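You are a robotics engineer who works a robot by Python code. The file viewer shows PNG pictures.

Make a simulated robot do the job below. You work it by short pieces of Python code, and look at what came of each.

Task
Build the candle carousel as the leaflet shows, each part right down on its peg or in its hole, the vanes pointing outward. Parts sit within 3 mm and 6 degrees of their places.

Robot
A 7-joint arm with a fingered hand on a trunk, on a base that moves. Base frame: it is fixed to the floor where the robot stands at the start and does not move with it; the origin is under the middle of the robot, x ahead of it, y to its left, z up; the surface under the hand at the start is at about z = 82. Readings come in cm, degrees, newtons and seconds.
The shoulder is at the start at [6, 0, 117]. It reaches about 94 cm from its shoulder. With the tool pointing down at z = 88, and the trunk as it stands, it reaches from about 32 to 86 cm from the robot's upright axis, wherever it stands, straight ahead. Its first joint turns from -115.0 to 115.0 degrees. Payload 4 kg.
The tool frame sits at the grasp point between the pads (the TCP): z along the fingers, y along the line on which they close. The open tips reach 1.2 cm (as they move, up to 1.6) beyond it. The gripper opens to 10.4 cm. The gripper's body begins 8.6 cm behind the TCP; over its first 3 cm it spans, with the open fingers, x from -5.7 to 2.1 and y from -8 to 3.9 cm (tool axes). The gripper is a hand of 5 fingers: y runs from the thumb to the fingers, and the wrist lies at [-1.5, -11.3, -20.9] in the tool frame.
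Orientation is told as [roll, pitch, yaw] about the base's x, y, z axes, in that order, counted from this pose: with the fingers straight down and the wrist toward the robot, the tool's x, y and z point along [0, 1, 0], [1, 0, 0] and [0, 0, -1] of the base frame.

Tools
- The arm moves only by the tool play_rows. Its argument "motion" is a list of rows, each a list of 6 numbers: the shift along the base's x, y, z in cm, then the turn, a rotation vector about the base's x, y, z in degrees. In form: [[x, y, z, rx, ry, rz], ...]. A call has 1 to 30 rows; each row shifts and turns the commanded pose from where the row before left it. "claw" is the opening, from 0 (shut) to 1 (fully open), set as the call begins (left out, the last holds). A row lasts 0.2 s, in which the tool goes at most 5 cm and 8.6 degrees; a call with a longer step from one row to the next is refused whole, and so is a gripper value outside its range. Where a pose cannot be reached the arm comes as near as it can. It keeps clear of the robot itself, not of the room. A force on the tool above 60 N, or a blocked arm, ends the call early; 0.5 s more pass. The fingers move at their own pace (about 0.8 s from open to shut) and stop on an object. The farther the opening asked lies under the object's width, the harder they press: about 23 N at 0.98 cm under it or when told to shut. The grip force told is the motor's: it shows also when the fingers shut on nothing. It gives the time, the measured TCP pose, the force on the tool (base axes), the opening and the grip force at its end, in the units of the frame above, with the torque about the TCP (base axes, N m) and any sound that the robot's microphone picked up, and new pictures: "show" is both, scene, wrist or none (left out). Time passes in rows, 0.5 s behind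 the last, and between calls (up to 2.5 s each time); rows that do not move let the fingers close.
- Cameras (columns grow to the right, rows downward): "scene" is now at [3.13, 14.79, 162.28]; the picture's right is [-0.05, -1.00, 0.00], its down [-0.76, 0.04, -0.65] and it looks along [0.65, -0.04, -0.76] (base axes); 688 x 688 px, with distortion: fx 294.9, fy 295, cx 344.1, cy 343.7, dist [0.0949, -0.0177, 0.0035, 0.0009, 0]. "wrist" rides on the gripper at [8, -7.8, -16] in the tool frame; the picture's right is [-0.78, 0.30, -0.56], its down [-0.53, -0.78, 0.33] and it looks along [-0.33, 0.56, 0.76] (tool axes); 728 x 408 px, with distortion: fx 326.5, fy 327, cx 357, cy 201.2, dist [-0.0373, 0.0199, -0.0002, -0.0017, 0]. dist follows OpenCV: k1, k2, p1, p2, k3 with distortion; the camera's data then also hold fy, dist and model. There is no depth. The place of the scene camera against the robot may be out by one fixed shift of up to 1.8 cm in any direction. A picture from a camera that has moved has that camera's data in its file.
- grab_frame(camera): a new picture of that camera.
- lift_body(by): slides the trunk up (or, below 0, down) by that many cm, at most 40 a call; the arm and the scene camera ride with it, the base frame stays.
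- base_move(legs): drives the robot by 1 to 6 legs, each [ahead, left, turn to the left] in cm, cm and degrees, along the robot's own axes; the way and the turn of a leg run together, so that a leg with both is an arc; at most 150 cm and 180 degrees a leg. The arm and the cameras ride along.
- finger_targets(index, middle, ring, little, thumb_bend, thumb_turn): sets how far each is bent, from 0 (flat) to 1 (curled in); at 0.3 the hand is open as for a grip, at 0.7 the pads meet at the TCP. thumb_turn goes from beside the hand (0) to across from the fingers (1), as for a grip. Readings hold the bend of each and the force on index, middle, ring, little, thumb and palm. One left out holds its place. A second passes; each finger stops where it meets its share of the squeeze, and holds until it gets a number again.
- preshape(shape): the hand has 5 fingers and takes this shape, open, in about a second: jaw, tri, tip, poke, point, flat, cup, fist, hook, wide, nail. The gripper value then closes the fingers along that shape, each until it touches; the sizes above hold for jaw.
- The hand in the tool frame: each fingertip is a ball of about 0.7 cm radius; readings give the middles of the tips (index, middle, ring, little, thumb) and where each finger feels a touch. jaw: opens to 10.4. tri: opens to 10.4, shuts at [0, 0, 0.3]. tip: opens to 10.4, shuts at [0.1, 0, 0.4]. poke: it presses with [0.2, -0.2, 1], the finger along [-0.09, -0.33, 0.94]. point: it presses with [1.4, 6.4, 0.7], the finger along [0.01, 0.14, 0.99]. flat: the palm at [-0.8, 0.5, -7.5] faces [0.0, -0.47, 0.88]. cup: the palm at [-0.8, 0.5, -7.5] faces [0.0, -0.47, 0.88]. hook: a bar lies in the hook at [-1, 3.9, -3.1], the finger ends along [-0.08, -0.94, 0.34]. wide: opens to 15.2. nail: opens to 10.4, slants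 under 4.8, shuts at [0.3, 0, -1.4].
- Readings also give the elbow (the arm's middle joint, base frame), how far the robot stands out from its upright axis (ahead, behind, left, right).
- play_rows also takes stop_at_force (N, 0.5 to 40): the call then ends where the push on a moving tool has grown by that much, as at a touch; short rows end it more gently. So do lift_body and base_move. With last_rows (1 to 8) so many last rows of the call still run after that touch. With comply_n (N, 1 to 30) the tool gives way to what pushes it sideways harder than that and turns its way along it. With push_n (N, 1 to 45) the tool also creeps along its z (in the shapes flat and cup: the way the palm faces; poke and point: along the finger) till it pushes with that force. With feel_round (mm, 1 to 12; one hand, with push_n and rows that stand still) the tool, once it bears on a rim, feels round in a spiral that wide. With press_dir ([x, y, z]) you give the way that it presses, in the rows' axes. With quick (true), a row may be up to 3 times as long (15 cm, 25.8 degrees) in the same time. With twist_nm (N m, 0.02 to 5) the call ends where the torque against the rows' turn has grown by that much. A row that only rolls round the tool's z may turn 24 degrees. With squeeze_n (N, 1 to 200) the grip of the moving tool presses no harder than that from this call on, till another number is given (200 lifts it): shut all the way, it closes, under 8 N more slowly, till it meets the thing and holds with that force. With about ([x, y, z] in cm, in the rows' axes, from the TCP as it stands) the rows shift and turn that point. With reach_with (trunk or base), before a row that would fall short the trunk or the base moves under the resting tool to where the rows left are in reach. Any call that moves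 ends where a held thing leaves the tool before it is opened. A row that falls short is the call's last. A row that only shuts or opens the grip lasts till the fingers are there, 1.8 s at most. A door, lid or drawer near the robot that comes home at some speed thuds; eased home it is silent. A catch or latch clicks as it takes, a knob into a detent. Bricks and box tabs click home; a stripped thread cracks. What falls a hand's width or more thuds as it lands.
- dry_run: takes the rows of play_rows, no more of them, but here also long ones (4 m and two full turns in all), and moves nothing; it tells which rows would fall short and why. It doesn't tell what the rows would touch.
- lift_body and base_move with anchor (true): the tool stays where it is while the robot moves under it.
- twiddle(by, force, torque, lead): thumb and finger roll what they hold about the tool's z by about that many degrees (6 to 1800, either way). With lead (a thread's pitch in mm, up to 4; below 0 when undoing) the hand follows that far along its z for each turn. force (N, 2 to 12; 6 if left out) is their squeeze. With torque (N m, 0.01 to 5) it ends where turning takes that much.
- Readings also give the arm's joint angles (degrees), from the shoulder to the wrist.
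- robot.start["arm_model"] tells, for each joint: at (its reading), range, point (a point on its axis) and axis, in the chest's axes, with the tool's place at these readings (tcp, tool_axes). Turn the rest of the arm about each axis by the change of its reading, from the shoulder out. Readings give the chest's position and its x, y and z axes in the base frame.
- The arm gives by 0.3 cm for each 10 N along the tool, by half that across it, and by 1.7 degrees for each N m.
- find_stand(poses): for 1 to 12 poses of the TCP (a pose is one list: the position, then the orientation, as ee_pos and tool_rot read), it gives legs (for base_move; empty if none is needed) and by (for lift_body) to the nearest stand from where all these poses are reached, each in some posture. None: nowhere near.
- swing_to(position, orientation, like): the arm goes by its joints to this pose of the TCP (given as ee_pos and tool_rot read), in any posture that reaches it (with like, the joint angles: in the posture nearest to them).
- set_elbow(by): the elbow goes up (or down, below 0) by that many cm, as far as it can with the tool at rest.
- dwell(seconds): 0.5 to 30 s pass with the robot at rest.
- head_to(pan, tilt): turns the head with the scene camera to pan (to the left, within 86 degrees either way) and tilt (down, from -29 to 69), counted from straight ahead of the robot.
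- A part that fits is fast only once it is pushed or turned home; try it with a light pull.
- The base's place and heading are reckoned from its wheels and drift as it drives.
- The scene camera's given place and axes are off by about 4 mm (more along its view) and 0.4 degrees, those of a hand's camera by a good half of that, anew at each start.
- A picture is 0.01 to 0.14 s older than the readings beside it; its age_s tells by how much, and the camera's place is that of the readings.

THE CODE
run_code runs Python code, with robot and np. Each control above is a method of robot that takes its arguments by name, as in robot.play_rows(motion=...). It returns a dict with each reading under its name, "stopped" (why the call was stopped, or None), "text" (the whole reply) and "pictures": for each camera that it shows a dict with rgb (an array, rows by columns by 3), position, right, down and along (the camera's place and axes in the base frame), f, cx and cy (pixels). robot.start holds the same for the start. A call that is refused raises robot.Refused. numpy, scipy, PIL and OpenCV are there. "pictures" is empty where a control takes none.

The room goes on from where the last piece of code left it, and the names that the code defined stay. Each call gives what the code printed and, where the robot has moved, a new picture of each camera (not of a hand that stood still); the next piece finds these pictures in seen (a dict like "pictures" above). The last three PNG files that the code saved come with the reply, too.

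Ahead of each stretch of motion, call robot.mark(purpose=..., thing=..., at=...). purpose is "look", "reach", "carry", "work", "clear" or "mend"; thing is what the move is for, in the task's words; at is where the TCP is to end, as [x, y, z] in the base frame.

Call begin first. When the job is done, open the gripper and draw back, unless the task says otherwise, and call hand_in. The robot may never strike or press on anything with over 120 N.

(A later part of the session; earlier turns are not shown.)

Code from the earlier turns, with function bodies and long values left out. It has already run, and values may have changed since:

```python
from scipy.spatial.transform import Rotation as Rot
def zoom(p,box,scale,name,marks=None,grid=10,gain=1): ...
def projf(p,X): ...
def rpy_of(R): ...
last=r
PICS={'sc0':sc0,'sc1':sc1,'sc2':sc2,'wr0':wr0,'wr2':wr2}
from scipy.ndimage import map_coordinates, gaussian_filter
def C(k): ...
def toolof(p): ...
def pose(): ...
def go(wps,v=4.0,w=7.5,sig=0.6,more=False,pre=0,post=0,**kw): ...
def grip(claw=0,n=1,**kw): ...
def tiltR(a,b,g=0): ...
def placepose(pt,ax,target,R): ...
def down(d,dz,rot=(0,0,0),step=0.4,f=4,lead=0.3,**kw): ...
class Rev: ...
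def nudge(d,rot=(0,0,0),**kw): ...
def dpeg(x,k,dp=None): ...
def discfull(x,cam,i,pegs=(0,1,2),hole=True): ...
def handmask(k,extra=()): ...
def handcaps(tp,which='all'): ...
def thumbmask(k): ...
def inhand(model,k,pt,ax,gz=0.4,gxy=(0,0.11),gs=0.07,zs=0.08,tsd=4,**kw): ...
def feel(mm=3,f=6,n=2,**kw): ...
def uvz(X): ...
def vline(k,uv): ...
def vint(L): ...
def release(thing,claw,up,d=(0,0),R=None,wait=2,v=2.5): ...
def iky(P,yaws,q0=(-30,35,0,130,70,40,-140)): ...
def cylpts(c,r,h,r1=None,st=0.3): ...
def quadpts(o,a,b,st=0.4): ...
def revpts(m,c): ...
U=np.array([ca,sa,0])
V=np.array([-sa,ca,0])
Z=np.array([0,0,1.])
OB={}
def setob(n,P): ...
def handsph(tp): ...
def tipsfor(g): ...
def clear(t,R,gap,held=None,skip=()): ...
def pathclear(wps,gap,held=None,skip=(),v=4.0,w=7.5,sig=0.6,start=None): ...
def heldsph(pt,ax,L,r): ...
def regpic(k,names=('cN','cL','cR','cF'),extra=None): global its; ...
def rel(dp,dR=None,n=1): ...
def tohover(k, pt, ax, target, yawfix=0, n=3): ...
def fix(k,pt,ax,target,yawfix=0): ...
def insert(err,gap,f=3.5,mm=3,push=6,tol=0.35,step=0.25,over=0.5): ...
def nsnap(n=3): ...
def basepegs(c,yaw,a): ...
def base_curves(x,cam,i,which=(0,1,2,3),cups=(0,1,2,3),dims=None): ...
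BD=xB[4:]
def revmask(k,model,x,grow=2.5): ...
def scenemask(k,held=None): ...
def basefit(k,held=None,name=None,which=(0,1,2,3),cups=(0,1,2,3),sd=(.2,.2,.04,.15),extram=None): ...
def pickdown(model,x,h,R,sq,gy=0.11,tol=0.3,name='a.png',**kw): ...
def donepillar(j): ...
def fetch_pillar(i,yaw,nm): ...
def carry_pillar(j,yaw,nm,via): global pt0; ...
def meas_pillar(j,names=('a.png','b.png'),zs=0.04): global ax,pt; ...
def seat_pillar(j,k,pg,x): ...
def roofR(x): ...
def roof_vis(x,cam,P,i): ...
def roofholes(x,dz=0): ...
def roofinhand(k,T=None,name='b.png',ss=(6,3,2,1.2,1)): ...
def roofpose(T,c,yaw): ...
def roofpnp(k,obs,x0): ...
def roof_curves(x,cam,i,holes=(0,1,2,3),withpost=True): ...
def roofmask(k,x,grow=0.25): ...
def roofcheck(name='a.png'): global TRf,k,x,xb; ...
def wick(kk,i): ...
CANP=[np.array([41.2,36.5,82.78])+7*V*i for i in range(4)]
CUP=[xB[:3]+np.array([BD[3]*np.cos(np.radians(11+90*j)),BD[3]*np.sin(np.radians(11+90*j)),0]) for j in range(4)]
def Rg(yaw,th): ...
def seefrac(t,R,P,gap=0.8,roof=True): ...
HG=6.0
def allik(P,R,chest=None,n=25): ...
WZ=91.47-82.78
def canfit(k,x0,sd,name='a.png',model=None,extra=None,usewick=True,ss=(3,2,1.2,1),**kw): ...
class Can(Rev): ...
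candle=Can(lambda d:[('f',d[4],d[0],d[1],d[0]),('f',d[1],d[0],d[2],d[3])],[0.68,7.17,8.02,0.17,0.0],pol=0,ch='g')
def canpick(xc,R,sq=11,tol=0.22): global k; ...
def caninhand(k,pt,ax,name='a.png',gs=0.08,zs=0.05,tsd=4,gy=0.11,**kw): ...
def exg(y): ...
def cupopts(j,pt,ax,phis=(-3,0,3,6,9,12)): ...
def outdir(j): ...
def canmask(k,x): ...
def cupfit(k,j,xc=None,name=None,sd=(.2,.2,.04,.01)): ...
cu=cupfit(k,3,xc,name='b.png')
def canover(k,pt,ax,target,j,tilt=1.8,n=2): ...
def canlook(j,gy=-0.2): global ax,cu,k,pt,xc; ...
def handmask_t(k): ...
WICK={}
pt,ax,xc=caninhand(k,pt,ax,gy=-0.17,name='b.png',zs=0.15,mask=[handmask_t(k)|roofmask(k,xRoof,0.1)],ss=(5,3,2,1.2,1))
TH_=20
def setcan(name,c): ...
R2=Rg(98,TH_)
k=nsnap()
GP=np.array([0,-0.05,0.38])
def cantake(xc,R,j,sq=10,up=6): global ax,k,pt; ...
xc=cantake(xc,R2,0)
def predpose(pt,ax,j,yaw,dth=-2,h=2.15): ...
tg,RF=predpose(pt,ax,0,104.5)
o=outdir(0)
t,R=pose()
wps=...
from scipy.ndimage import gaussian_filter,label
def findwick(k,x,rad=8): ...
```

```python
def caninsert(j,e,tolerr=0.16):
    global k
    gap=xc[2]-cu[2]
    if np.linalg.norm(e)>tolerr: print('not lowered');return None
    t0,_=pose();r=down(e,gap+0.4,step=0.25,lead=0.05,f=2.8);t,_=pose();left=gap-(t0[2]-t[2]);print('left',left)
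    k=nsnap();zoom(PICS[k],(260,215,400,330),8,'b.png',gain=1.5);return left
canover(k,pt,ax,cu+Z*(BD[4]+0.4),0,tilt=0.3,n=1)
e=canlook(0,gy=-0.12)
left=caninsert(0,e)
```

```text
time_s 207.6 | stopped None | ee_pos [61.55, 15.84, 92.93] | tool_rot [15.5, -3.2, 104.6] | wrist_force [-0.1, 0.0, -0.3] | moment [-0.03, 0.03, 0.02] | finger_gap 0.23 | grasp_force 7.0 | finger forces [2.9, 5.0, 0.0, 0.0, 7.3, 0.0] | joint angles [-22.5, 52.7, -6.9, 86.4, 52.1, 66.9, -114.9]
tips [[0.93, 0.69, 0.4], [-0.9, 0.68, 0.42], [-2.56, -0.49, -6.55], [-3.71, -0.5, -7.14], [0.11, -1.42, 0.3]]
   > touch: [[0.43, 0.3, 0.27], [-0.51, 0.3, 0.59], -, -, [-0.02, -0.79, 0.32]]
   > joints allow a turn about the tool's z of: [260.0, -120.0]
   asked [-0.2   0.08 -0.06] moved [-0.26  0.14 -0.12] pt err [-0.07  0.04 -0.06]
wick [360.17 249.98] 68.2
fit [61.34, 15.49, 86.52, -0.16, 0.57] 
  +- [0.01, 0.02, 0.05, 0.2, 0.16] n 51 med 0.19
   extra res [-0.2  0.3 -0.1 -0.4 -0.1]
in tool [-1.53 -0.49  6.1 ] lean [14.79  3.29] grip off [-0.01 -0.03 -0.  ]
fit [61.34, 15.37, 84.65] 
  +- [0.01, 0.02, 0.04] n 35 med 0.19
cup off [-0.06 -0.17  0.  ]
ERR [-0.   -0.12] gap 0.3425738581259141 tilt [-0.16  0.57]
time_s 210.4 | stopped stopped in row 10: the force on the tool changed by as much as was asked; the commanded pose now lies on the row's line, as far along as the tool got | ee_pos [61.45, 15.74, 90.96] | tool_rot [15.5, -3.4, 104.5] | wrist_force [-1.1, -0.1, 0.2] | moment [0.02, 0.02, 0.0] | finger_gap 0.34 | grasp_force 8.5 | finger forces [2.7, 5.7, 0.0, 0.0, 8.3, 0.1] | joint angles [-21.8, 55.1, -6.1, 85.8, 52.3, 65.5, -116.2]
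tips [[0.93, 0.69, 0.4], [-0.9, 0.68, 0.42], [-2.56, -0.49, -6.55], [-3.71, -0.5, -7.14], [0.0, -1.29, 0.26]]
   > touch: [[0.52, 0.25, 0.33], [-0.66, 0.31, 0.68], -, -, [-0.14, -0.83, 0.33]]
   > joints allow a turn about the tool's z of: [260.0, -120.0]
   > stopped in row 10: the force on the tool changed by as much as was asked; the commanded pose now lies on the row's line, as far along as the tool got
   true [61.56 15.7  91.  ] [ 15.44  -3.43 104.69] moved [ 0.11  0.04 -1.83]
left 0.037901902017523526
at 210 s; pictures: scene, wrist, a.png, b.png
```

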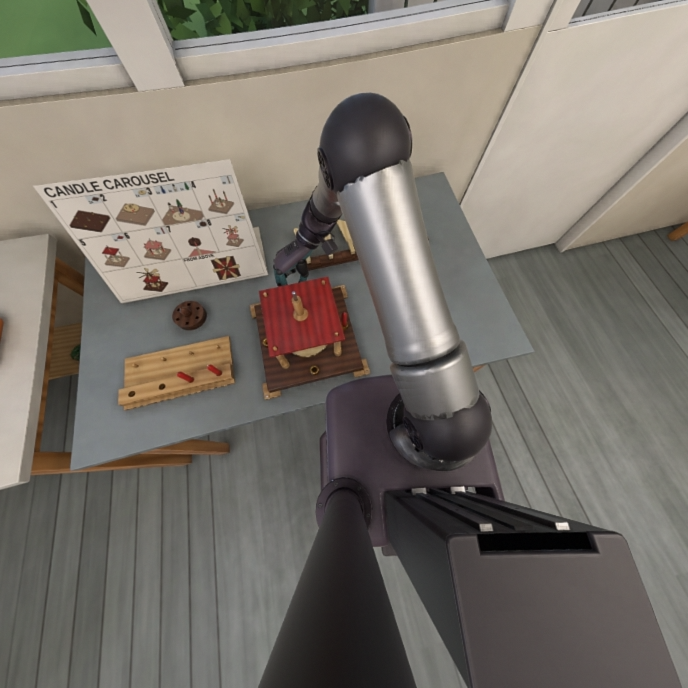

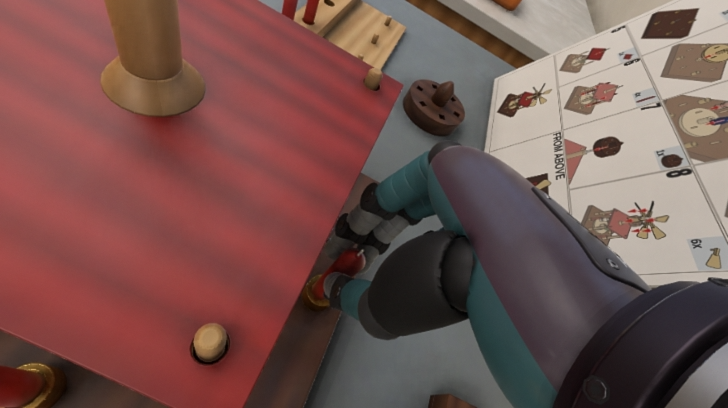

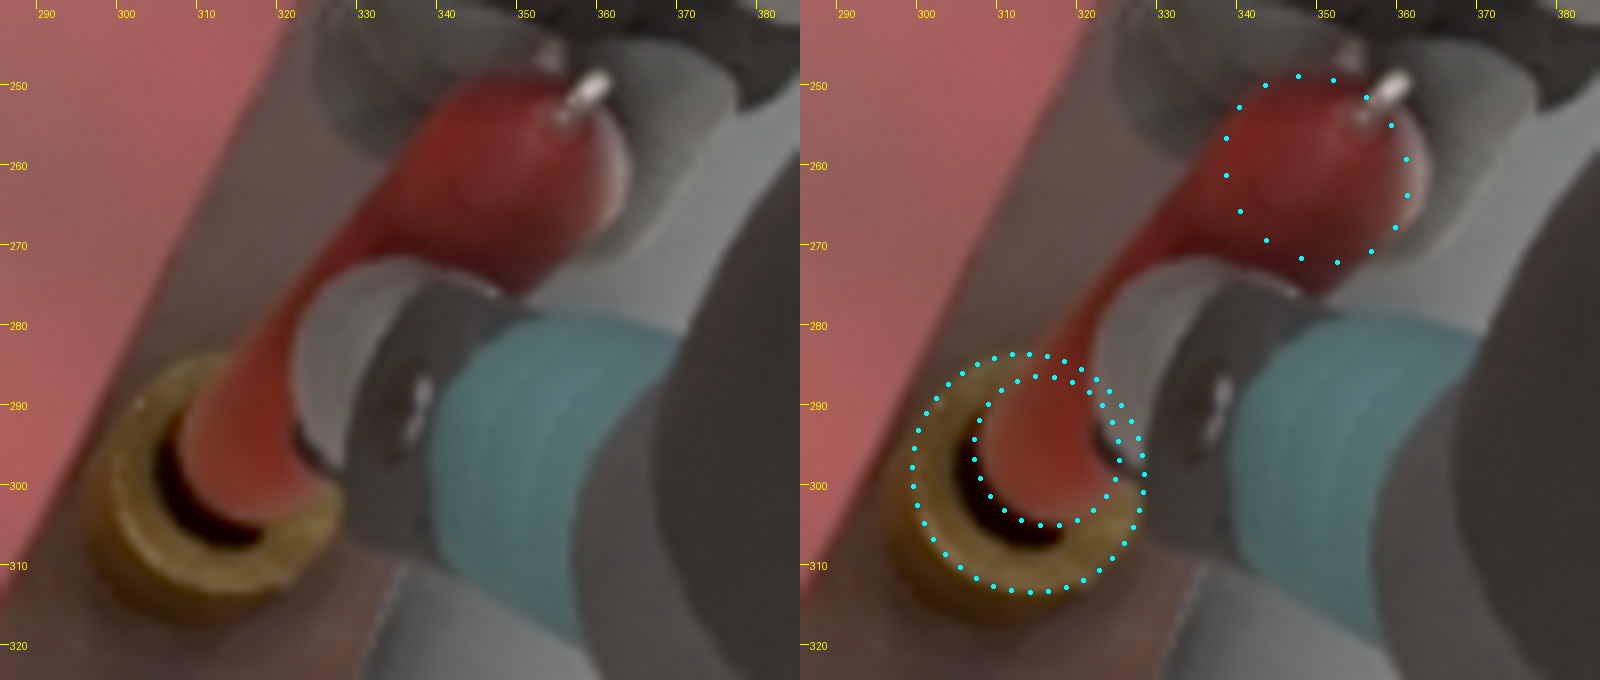

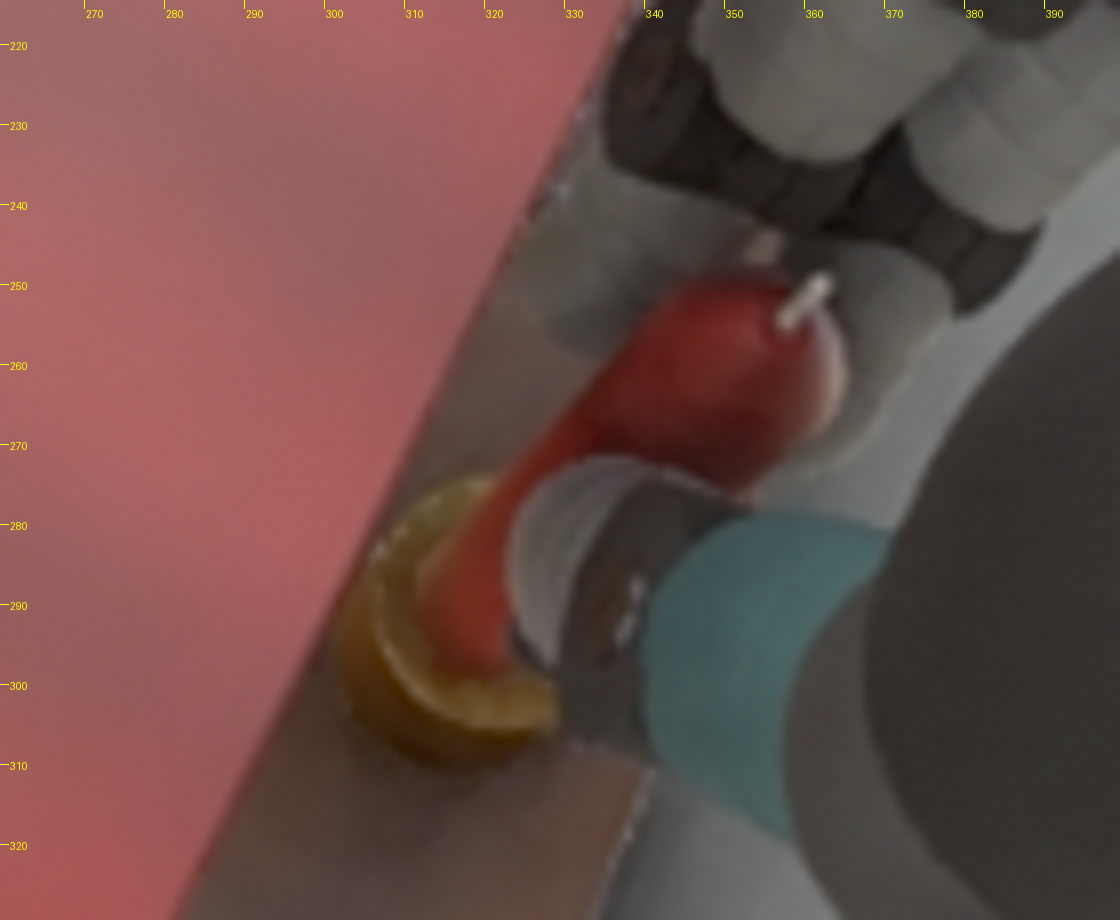

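```python
setcan('cF',CUP[0]+Z*0.05)
t,R=pose();o=outdir(0)
w1=[(t+o*1.2+Z*1.0,R,1.2),(t+o*2.6+Z*5,R,2.5),(t+o*2.4+Z*10,R,3.5)]
R1=Rg(155,TH_);tp1=CANP[1]+Z*HG-R1@GP
w2=[(np.array([60,25,105.]),Rg(118,17),4.3),(np.array([49,36,103.]),Rg(140,19),4.6),(tp1+Z*8,R1,4.0),(tp1+Z*4.0,R1,2.5)]
rows=pathclear(w1+w2+[(tp1,R1)],3.4)
```

```text
rows 19 clear {'tree': (4.34, 0), 'P3': (3.96, 0), 'P0': (2.34, 0), 'roof': (1.51, 0), 'cF': (0.91, 0), 'can0': (4.5, 18), 'can1': (1.01, 17), 'block': (2.78, 18)}
every row is in reach
at 210 s; pictures: scene, wrist
```

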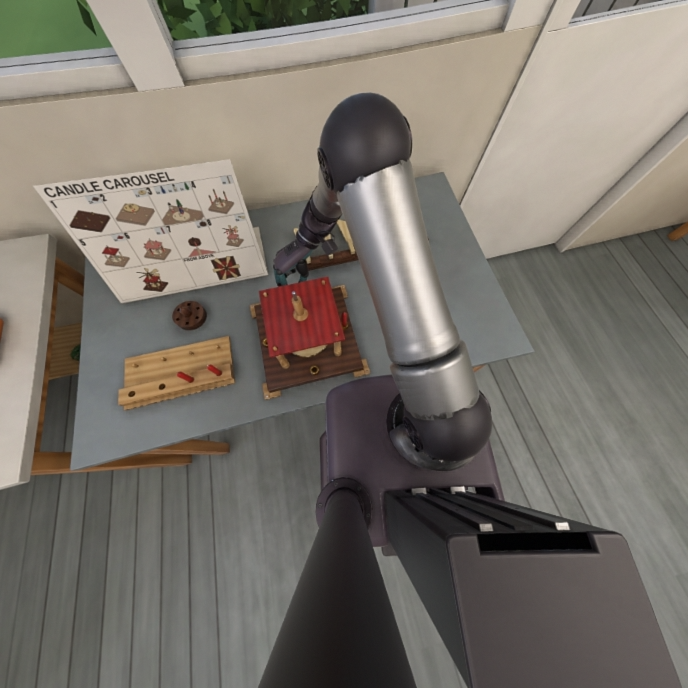

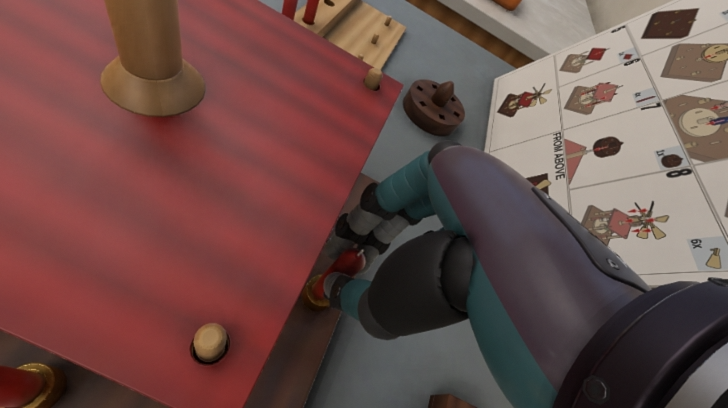

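```python
def canleave(w1,w2,j,i,tp):
    global k,xc
    robot.mark(purpose="clear",thing="candle",at=w1[-1][0].round(1).tolist())
    r=go(w1,pre=2,claw=0.32,sig=0.45)
    k=nsnap();kc=k;print('pic',kc)
    candle.lo=1.8;candle.bot=0;candle.pol=0;candle.ch='g';candle.d[0]=0.68
    xs=canfit(k,np.r_[CUP[j]+Z*0.05,0,0],[.15,.15,.3,2,2],name='a.png',mask=[handmask(k)]);print(xs[:3]-CUP[j])
    zoom(PICS[kc],(0,0,728,408),1.5,'c.png',grid=50)
    if w2 is None: return
    robot.mark(purpose="reach",thing="candle",at=tp.round(1).tolist())
    r=go(w2)
    k=nsnap();candle.lo=2.7
    xc=canfit(k,np.r_[CANP[i]+[0.1,0.1,0],0,0],[.3,.3,.05,.7,.7],name='b.png',ss=(5,3,2,1.2));print(xc[:3]-CANP[i])
canleave(w1,w2,0,1,tp1)
```

```text
time_s 213.5 | stopped None | ee_pos [63.74, 15.98, 100.93] | tool_rot [15.4, -3.4, 104.7] | wrist_force [-0.7, 0.2, -0.2] | moment [0.02, 0.02, 0.01] | finger_gap 3.2 | grasp_force 0.1 | finger forces [0.1, 0.0, 0.1, 0.0, 0.1, 0.0] | joint angles [-22.4, 46.4, -7.9, 81.6, 48.6, 74.8, -106.7]
   > joints allow a turn about the tool's z of: [220.0, -80.0]
   true [ 63.81  15.98 100.76] [ 15.32  -3.33 104.64]
pic w81
wick [286.65 284.26] 34.6
fit [61.45, 15.61, 84.99, 1.02, 0.2] 
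  +- [0.03, 0.1, 0.21, 0.8, 0.26] n 69 med 0.19
   extra res [ 1.2 -0. ]
[0.05 0.07 0.34]
time_s 216.7 | stopped None | ee_pos [39.9, 43.61, 93.18] | tool_rot [20.2, 0.0, 154.6] | wrist_force [-0.4, 0.9, -1.3] | moment [0.0, -0.01, -0.01] | finger_gap 3.2 | grasp_force 0.1 | finger forces [0.1, 0.0, 0.0, 0.0, 0.0, 0.0] | joint angles [-59.9, 71.3, 3.5, 45.8, 32.8, 85.4, -95.6]
   > joints allow a turn about the tool's z of: [110.0, -20.0]
   true [39.94 43.5  93.15] [ 20.21  -0.08 154.66]
wick [338.79 274.85] 48.8
fit [39.91, 43.41, 82.79, 0.14, 0.55] 
  +- [0.08, 0.05, 0.05, 0.39, 0.52] n 49 med 0.09
   extra res [ 0.7 -0.8]
[0.04 0.04 0.01]
at 217 s; pictures: scene, wrist, a.png, c.png, b.png
```

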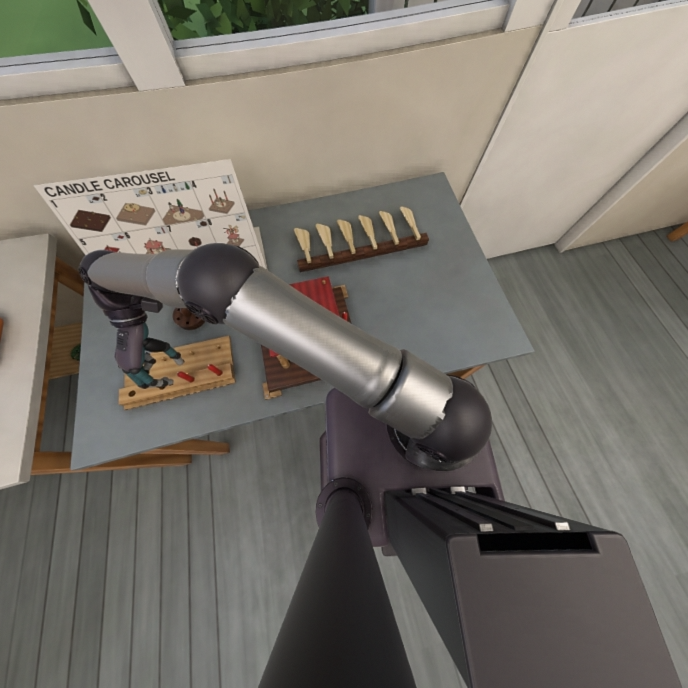

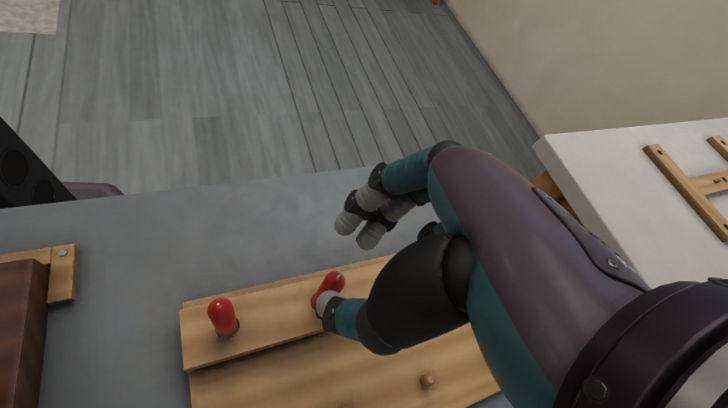

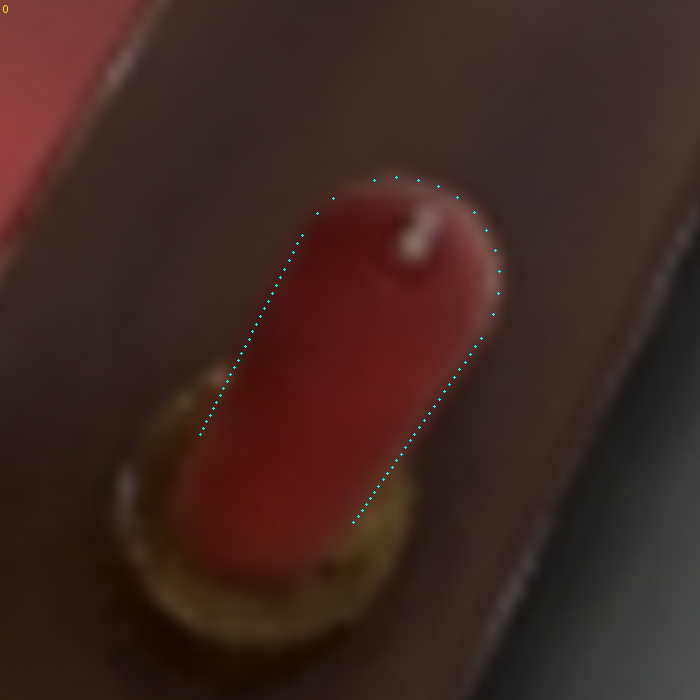

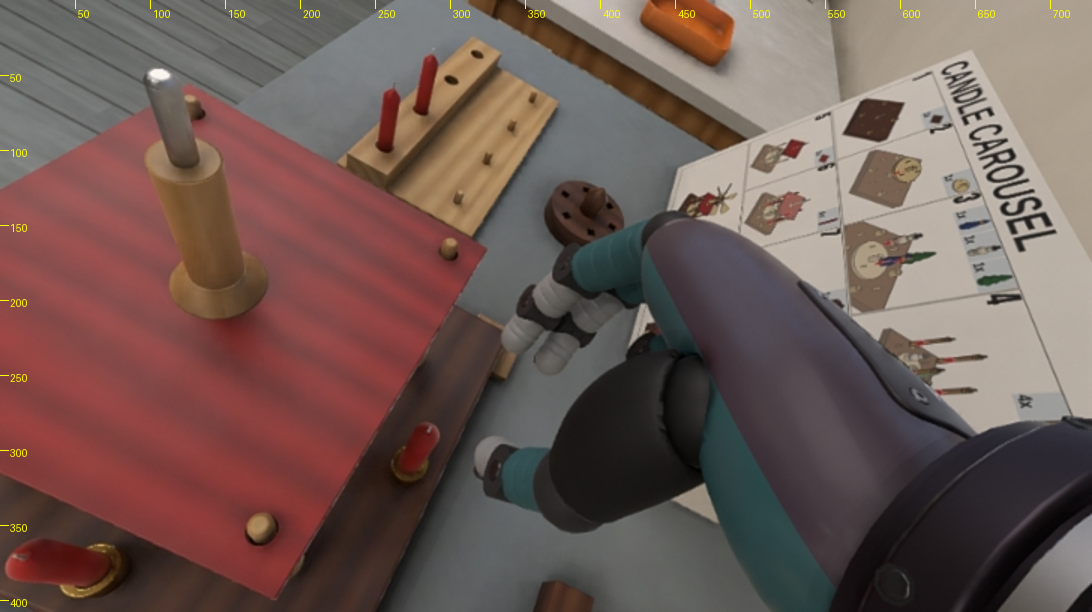

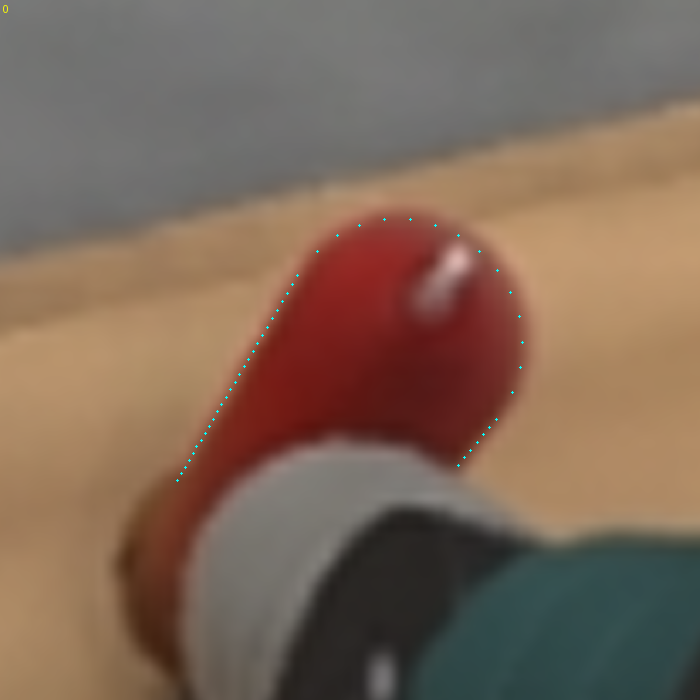

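```python
xc=cantake(xc,R1,1);OB.pop('can1',None)
cupopts(1,pt,ax,(0,3,6))
tg,RL=predpose(pt,ax,1,194.5);o=outdir(1);print(rpy_of(RL))
t,R=pose()
wps=[(t+[1.5,-1.5,4.5],R,3.0),(np.array([46,33,100.]),Rg(180,16),4.0),(tg+o*2.6+Z*2.5,RL,3.0),(tg+o*1.5+Z*0.5,RL,2.0),(tg+o*0.1,RL,1.2)]
rows=pathclear(wps,0.4,held=heldsph(pt,ax,8,0.68))
```

```text
time_s 218.1 | stopped None | ee_pos [39.91, 43.76, 89.13] | tool_rot [19.9, -0.3, 155.1] | wrist_force [-0.8, -0.5, -0.4] | moment [0.02, 0.01, 0.05] | finger_gap 3.2 | grasp_force 0.1 | finger forces [0.0, 0.0, 0.0, 0.0, 0.0, 0.1] | joint angles [-59.8, 76.0, 4.2, 43.4, 32.2, 83.4, -97.4]
   > joints allow a turn about the tool's z of: [110.0, -20.0]
   true [39.97 43.64 89.18] [ 19.8   -0.36 155.21]
wick [353.37 249.28] 29.2
fit [39.88, 43.38, 82.87, -0.01, 0.55] 
  +- [0.06, 0.04, 0.07, 0.35, 0.41] n 69 med 0.10
   extra res [-0.3 -0.7]
off [-0.02 -0.12  0.05] in tool [ 0.13 -0.03 -0.01]
time_s 219.7 | stopped None | ee_pos [39.93, 43.76, 89.11] | tool_rot [19.7, -0.3, 155.2] | wrist_force [0.7, 1.1, -0.3] | moment [-0.01, 0.01, 0.02] | finger_gap 0.38 | grasp_force 7.6 | finger forces [4.0, 3.9, 0.0, 0.0, 7.7, 0.0] | joint angles [-59.8, 76.0, 4.2, 43.5, 32.2, 83.4, -97.4]
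tips [[1.02, 1.07, 0.35], [-0.91, 0.99, 0.32], [-2.44, -0.65, -5.83], [-3.63, -0.74, -6.45], [-0.07, -1.0, 0.27]]
   > mean force: [0.11, 0.12, 0.23]
   > touch: [[0.71, 0.82, 0.17], [-0.38, 0.8, 0.89], -, -, [-0.09, -0.39, 0.41]]
   > joints allow a turn about the tool's z of: [110.0, -20.0]
   true [39.98 43.64 89.14] [ 19.77  -0.34 155.19]
time_s 221.6 | stopped None | ee_pos [39.77, 43.88, 95.49] | tool_rot [19.7, -0.3, 155.2] | wrist_force [0.6, -0.1, -0.5] | moment [0.04, 0.0, 0.01] | finger_gap 0.37 | grasp_force 10.0 | finger forces [6.7, 5.7, 0.1, 0.0, 9.6, 0.0] | joint angles [-60.2, 69.4, 2.9, 45.9, 33.4, 87.0, -95.3]
tips [[0.99, 1.09, 0.39], [-0.83, 1.03, 0.4], [-2.48, -0.42, -6.51], [-3.74, -0.49, -7.03], [0.02, -0.84, 0.29]]
   > touch: [[0.6, 0.76, 0.27], [-0.46, 0.67, 0.69], -, -, [0.05, -0.43, 0.43]]
   > joints allow a turn about the tool's z of: [110.0, -20.0]
   true [39.89 43.68 95.28] [ 19.69  -0.32 155.21]
wick [358.43 243.46] 13.0
fit [39.75, 42.63, 89.06, -7.41, -1.15] 
  +- [0.02, 0.02, 0.05, 0.18, 0.19] n 59 med 0.17
   extra res [ 0.5  0.2  2.8  2.3 -0.3]
in tool [-1.15 -0.35  6.2 ] lean [13.39  4.47] grip off [ 0.23  0.19 -0.01]
0 1.22 roof 0.625 0.83
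3 1.06 roof 0.8125 1.0
6 0.89 roof 1.0 1.0
[  11.43   -4.47 -165.36]
rows 13 clear {'can0': (2.98, 4), 'block': (4.15, 0), 'table': (4.7, 12), 'roof': (1.02, 12), 'base': (2.15, 12), 'P1': (3.23, 12), 'P0': (4.05, 12)}
every row is in reach
at 222 s; pictures: scene, wrist, a.png, b.png
```

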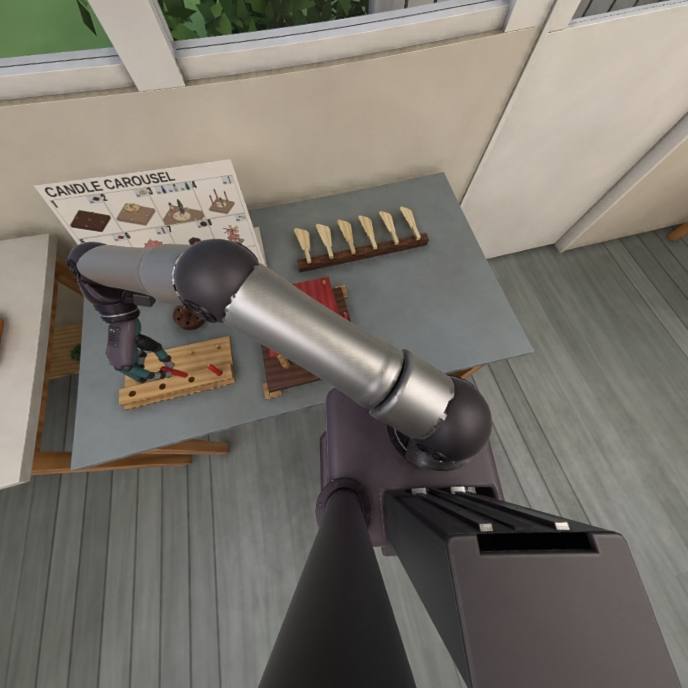

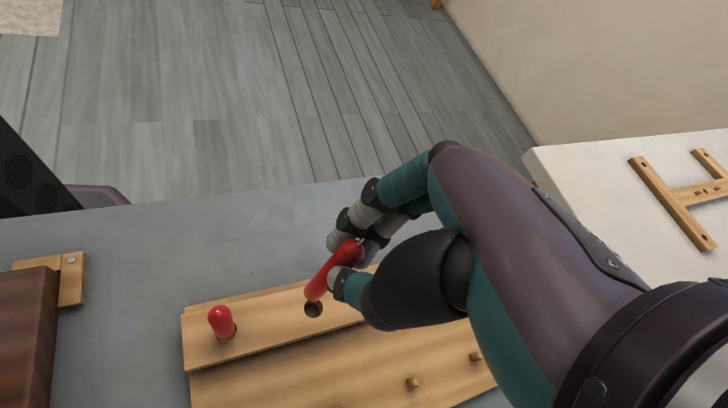

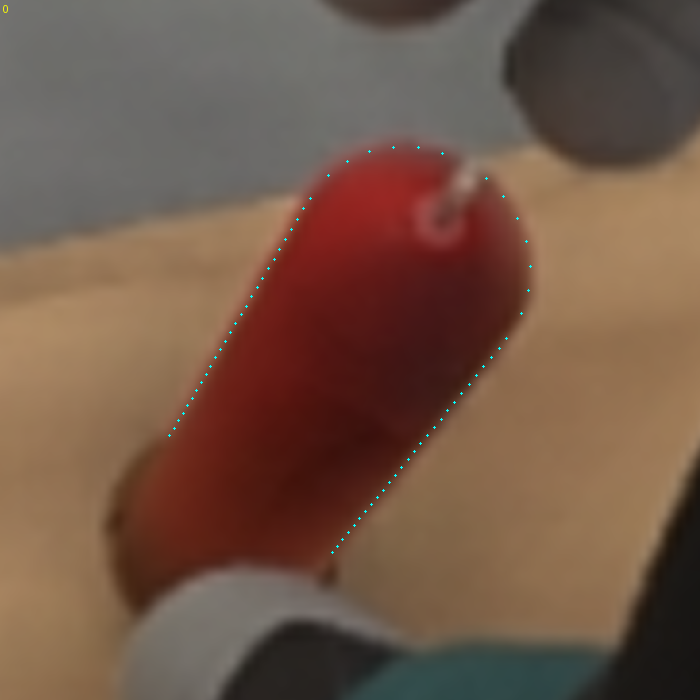

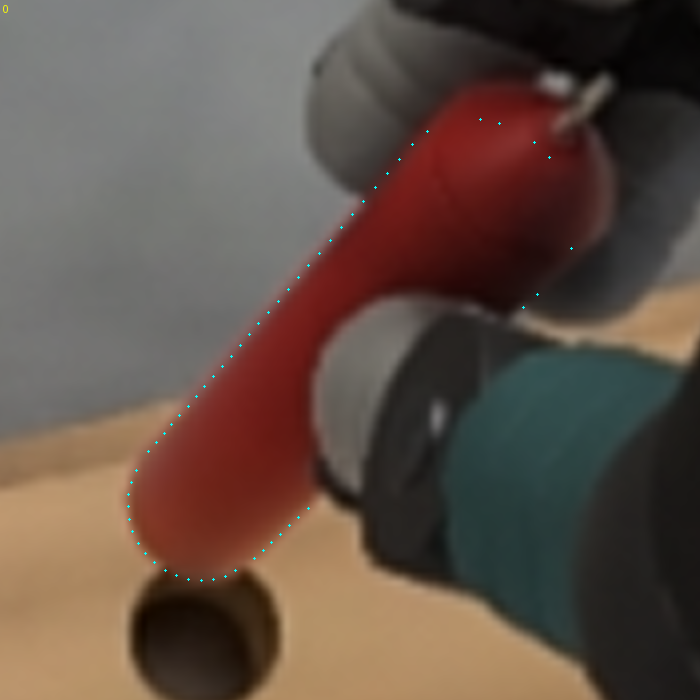

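```python
def gyof(k):
    tp=PICS[k]['tips'];return ((tp[0][1]+tp[1][1])/2-0.78+tp[4][1]+1.25)/2
gy=gyof(k);print(gy)
a=np.radians(13);ax=np.array([np.sin(a),0.12,-np.cos(a)]);ax/=np.linalg.norm(ax);pt=np.array([0.05,gy,0.38])-ax*6.0
pt,ax,xc=caninhand(k,pt,ax,gy=gy,name='b.png',ss=(4,3,2,1.2,1),zs=0.08)
cupopts(1,pt,ax,(0,3,6,9))
```

```text
0.34500000000000003
wick [362.95 238.79] 37.2
fit [39.76, 42.62, 89.04, -9.41, -3.24] 
  +- [0.02, 0.02, 0.07, 0.2, 0.21] n 61 med 0.11
   extra res [-0.4 -0.4  1.5  0.5  0. ]
in tool [-1.15 -0.36  6.22] lean [12.37  7.19] grip off [0.12 0.04 0.  ]
0 1.04 roof 0.5 0.58
3 0.89 roof 0.625 0.92
6 0.75 roof 0.875 1.0
9 0.6 roof 1.0 1.0
at 222 s; pictures: b.png
```

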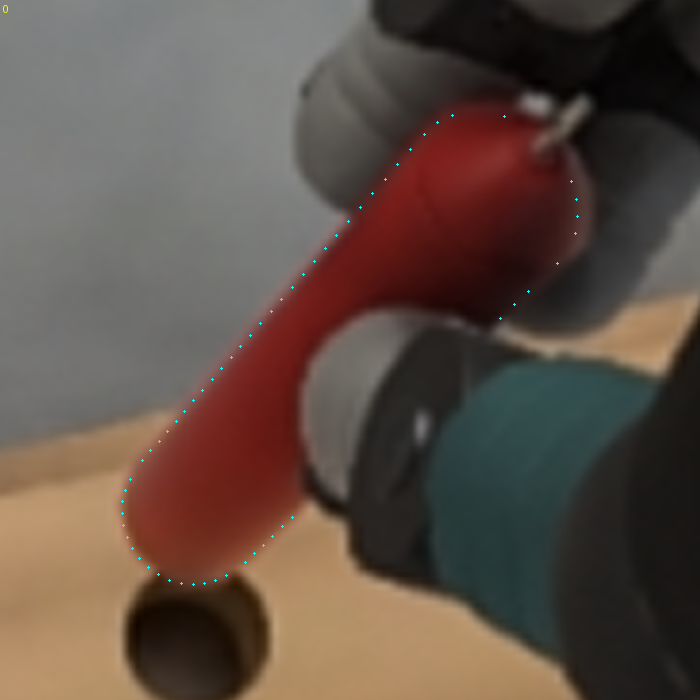

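```python
tg,RL=predpose(pt,ax,1,195,dth=-0.5);o=outdir(1);print(rpy_of(RL))
t,R=pose()
wps=[(t+[1.5,-1.2,5],R,3.0),(np.array([46,33,100.5]),Rg(180,15),4.0),(tg+o*2.6+Z*2.5,RL,3.0),(tg+o*1.6+Z*0.5,RL,2.0),(tg+o*0.35,RL,1.2)]
rows=pathclear(wps,0.4,held=heldsph(pt,ax,8,0.68))
r=go(wps,more=True)
candle.pol=-1;candle.ch='rg';candle.d[0]=0.66
_cl=canlook
def canlook(j):
    tp=last['fingertips'];return _cl(j,gy=((tp[0][1]+tp[1][1])/2-0.78+tp[4][1]+1.25)/2)
e=canlook(1)
```

```text
[  11.97   -7.19 -164.81]
rows 13 clear {'can0': (3.43, 4), 'block': (4.14, 0), 'table': (4.7, 12), 'roof': (1.16, 12), 'base': (2.15, 12), 'P1': (3.69, 12), 'P0': (3.97, 12)}
every row is in reach

time_s 224.7 | stopped None | ee_pos [48.98, 24.82, 93.07] | tool_rot [12.2, -7.1, -164.7] | wrist_force [0.7, 0.1, 0.3] | moment [0.0, -0.02, -0.01] | finger_gap 0.32 | grasp_force 9.9 | finger forces [5.6, 3.8, 0.1, 0.0, 8.4, 0.0] | joint angles [-48.2, 61.5, 2.2, 67.5, 13.0, 94.1, -146.0]
tips [[1.03, 1.15, 0.39], [-0.97, 0.68, 0.25], [-2.48, -0.42, -6.51], [-3.74, -0.49, -7.03], [0.07, -1.0, 0.32]]
   > touch: [[0.73, 0.97, 0.42], [-0.53, 0.48, 0.67], -, -, [0.14, -0.27, 0.37]]
   > joints allow a turn about the tool's z of: [160.0, -60.0]
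   true [49.01 24.72 93.16] [  12.23   -7.2  -164.75]
wick [362.84 238.89] 43.4
fit [48.74, 24.23, 86.88, -1.13, -0.23] 
  +- [0.03, 0.01, 0.05, 0.15, 0.23] n 51 med 0.20
   extra res [ 0.3  0.6  2.3  1.8 -0.6]
in tool [-0.94 -0.4   6.22] lean [10.99  7.12] grip off [ 0.18  0.15 -0.03]
fit [48.68, 23.97, 84.65] 
  +- [0.02, 0.02, 0.04] n 31 med 0.19
cup off [-0.07 -0.1  -0.  ]
ERR [-0.06 -0.26] gap 0.7083892977359456 tilt [-1.13 -0.23]
at 225 s; pictures: scene, wrist, a.png
```

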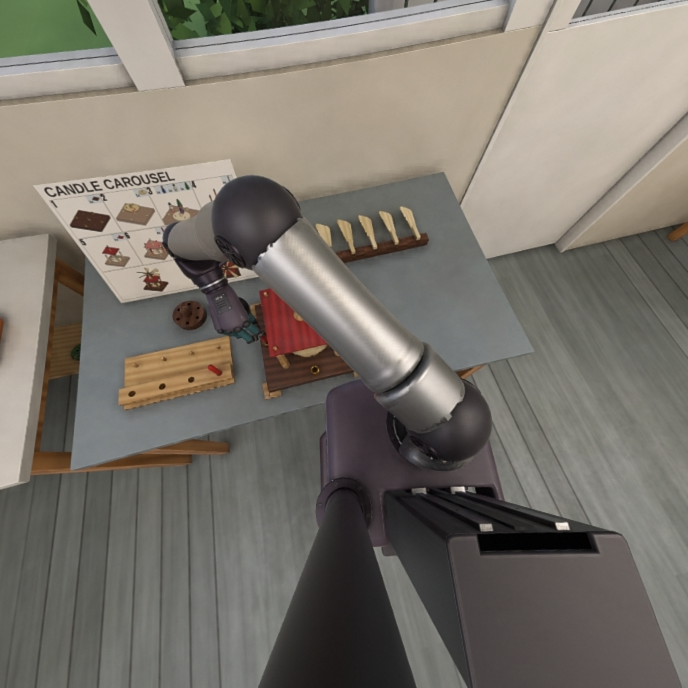

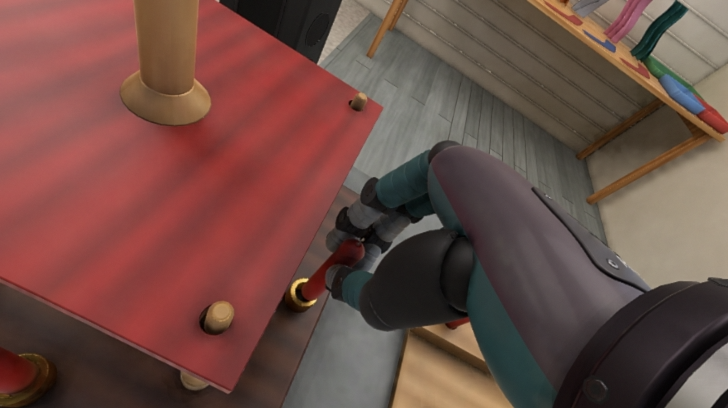

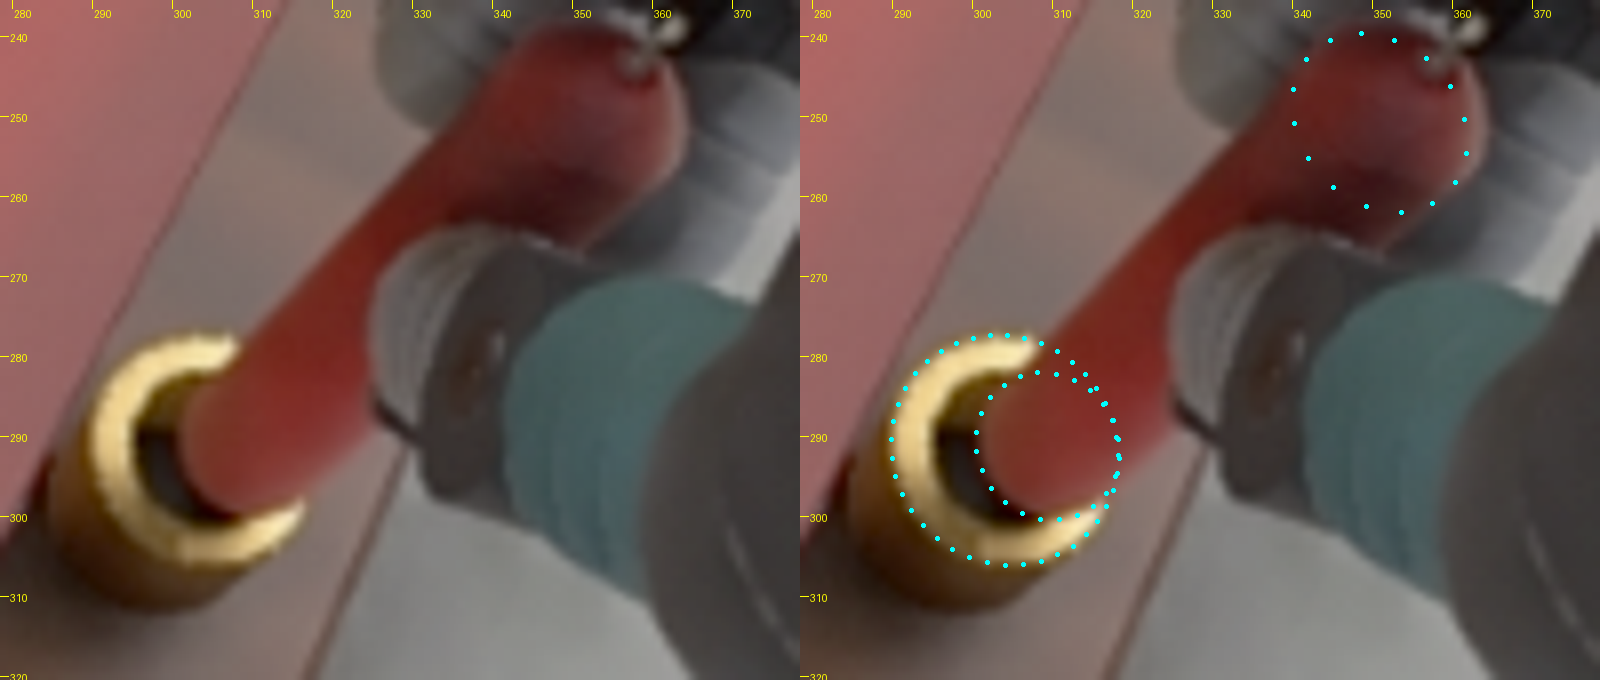

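```python
canover(k,pt,ax,cu+Z*(BD[4]+0.45),1,tilt=1.1,n=1)
e=canlook(1)
left=caninsert(1,e)
```

```text
time_s 225.3 | stopped None | ee_pos [48.97, 24.66, 92.94] | tool_rot [12.2, -7.0, -164.7] | wrist_force [0.0, 0.2, -1.0] | moment [0.01, 0.0, 0.03] | finger_gap 0.37 | grasp_force 10.1 | finger forces [6.0, 4.8, 0.1, 0.1, 8.1, 0.1] | joint angles [-48.0, 61.4, 2.2, 68.1, 12.9, 93.6, -146.2]
tips [[1.03, 1.15, 0.39], [-0.96, 0.79, 0.23], [-2.48, -0.42, -6.51], [-3.74, -0.49, -7.03], [0.04, -0.89, 0.29]]
   > touch: [[0.72, 0.97, 0.44], [-0.5, 0.61, 0.71], -, -, [-0.05, -0.33, 0.38]]
   > joints allow a turn about the tool's z of: [160.0, -60.0]
   asked [-0.06 -0.27 -0.26] moved [ 0.1  -0.28 -0.21] pt err [ 0.17 -0.01  0.04]
wick [364.16 239.21] 37.7
fit [48.8, 23.97, 86.69, -1.31, -0.2] 
  +- [0.03, 0.01, 0.05, 0.16, 0.23] n 52 med 0.26
   extra res [ 0.1 -0.   1.7  1.1 -0.5]
in tool [-0.97 -0.35  6.2 ] lean [10.78  6.95] grip off [ 0.14  0.09 -0.02]
fit [48.82, 23.94, 84.65] 
  +- [0.02, 0.02, 0.04] n 22 med 0.13
cup off [ 0.07 -0.13 -0.  ]
ERR [ 0.01 -0.03] gap 0.5179329783835245 tilt [-1.31 -0.2 ]
time_s 226.8 | stopped stopped in row 5: the force on the tool changed by as much as was asked; the commanded pose now lies on the row's line, as far along as the tool got | ee_pos [48.94, 24.55, 92.6] | tool_rot [12.2, -7.0, -164.6] | wrist_force [0.5, -0.9, 0.3] | moment [0.0, 0.01, 0.0] | finger_gap 0.43 | grasp_force 10.0 | finger forces [8.3, 6.2, 0.0, 0.1, 9.5, 0.1] | joint angles [-47.9, 61.9, 2.4, 68.0, 12.7, 93.2, -146.2]
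tips [[0.9, 1.13, 0.4], [-0.96, 0.79, 0.23], [-2.48, -0.42, -6.51], [-3.74, -0.49, -7.03], [0.04, -0.93, 0.23]]
   > touch: [[0.61, 0.88, 0.32], [-0.48, 0.53, 0.62], -, -, [-0.03, -0.27, 0.3]]
   > joints allow a turn about the tool's z of: [160.0, -70.0]
   > stopped in row 5: the force on the tool changed by as much as was asked; the commanded pose now lies on the row's line, as far along as the tool got
   true [49.12 24.46 92.42] [  12.2    -7.03 -164.76] moved [-0.    0.02 -0.53]
left 1.5096501684628265
at 227 s; pictures: scene, wrist, a.png, b.png
```

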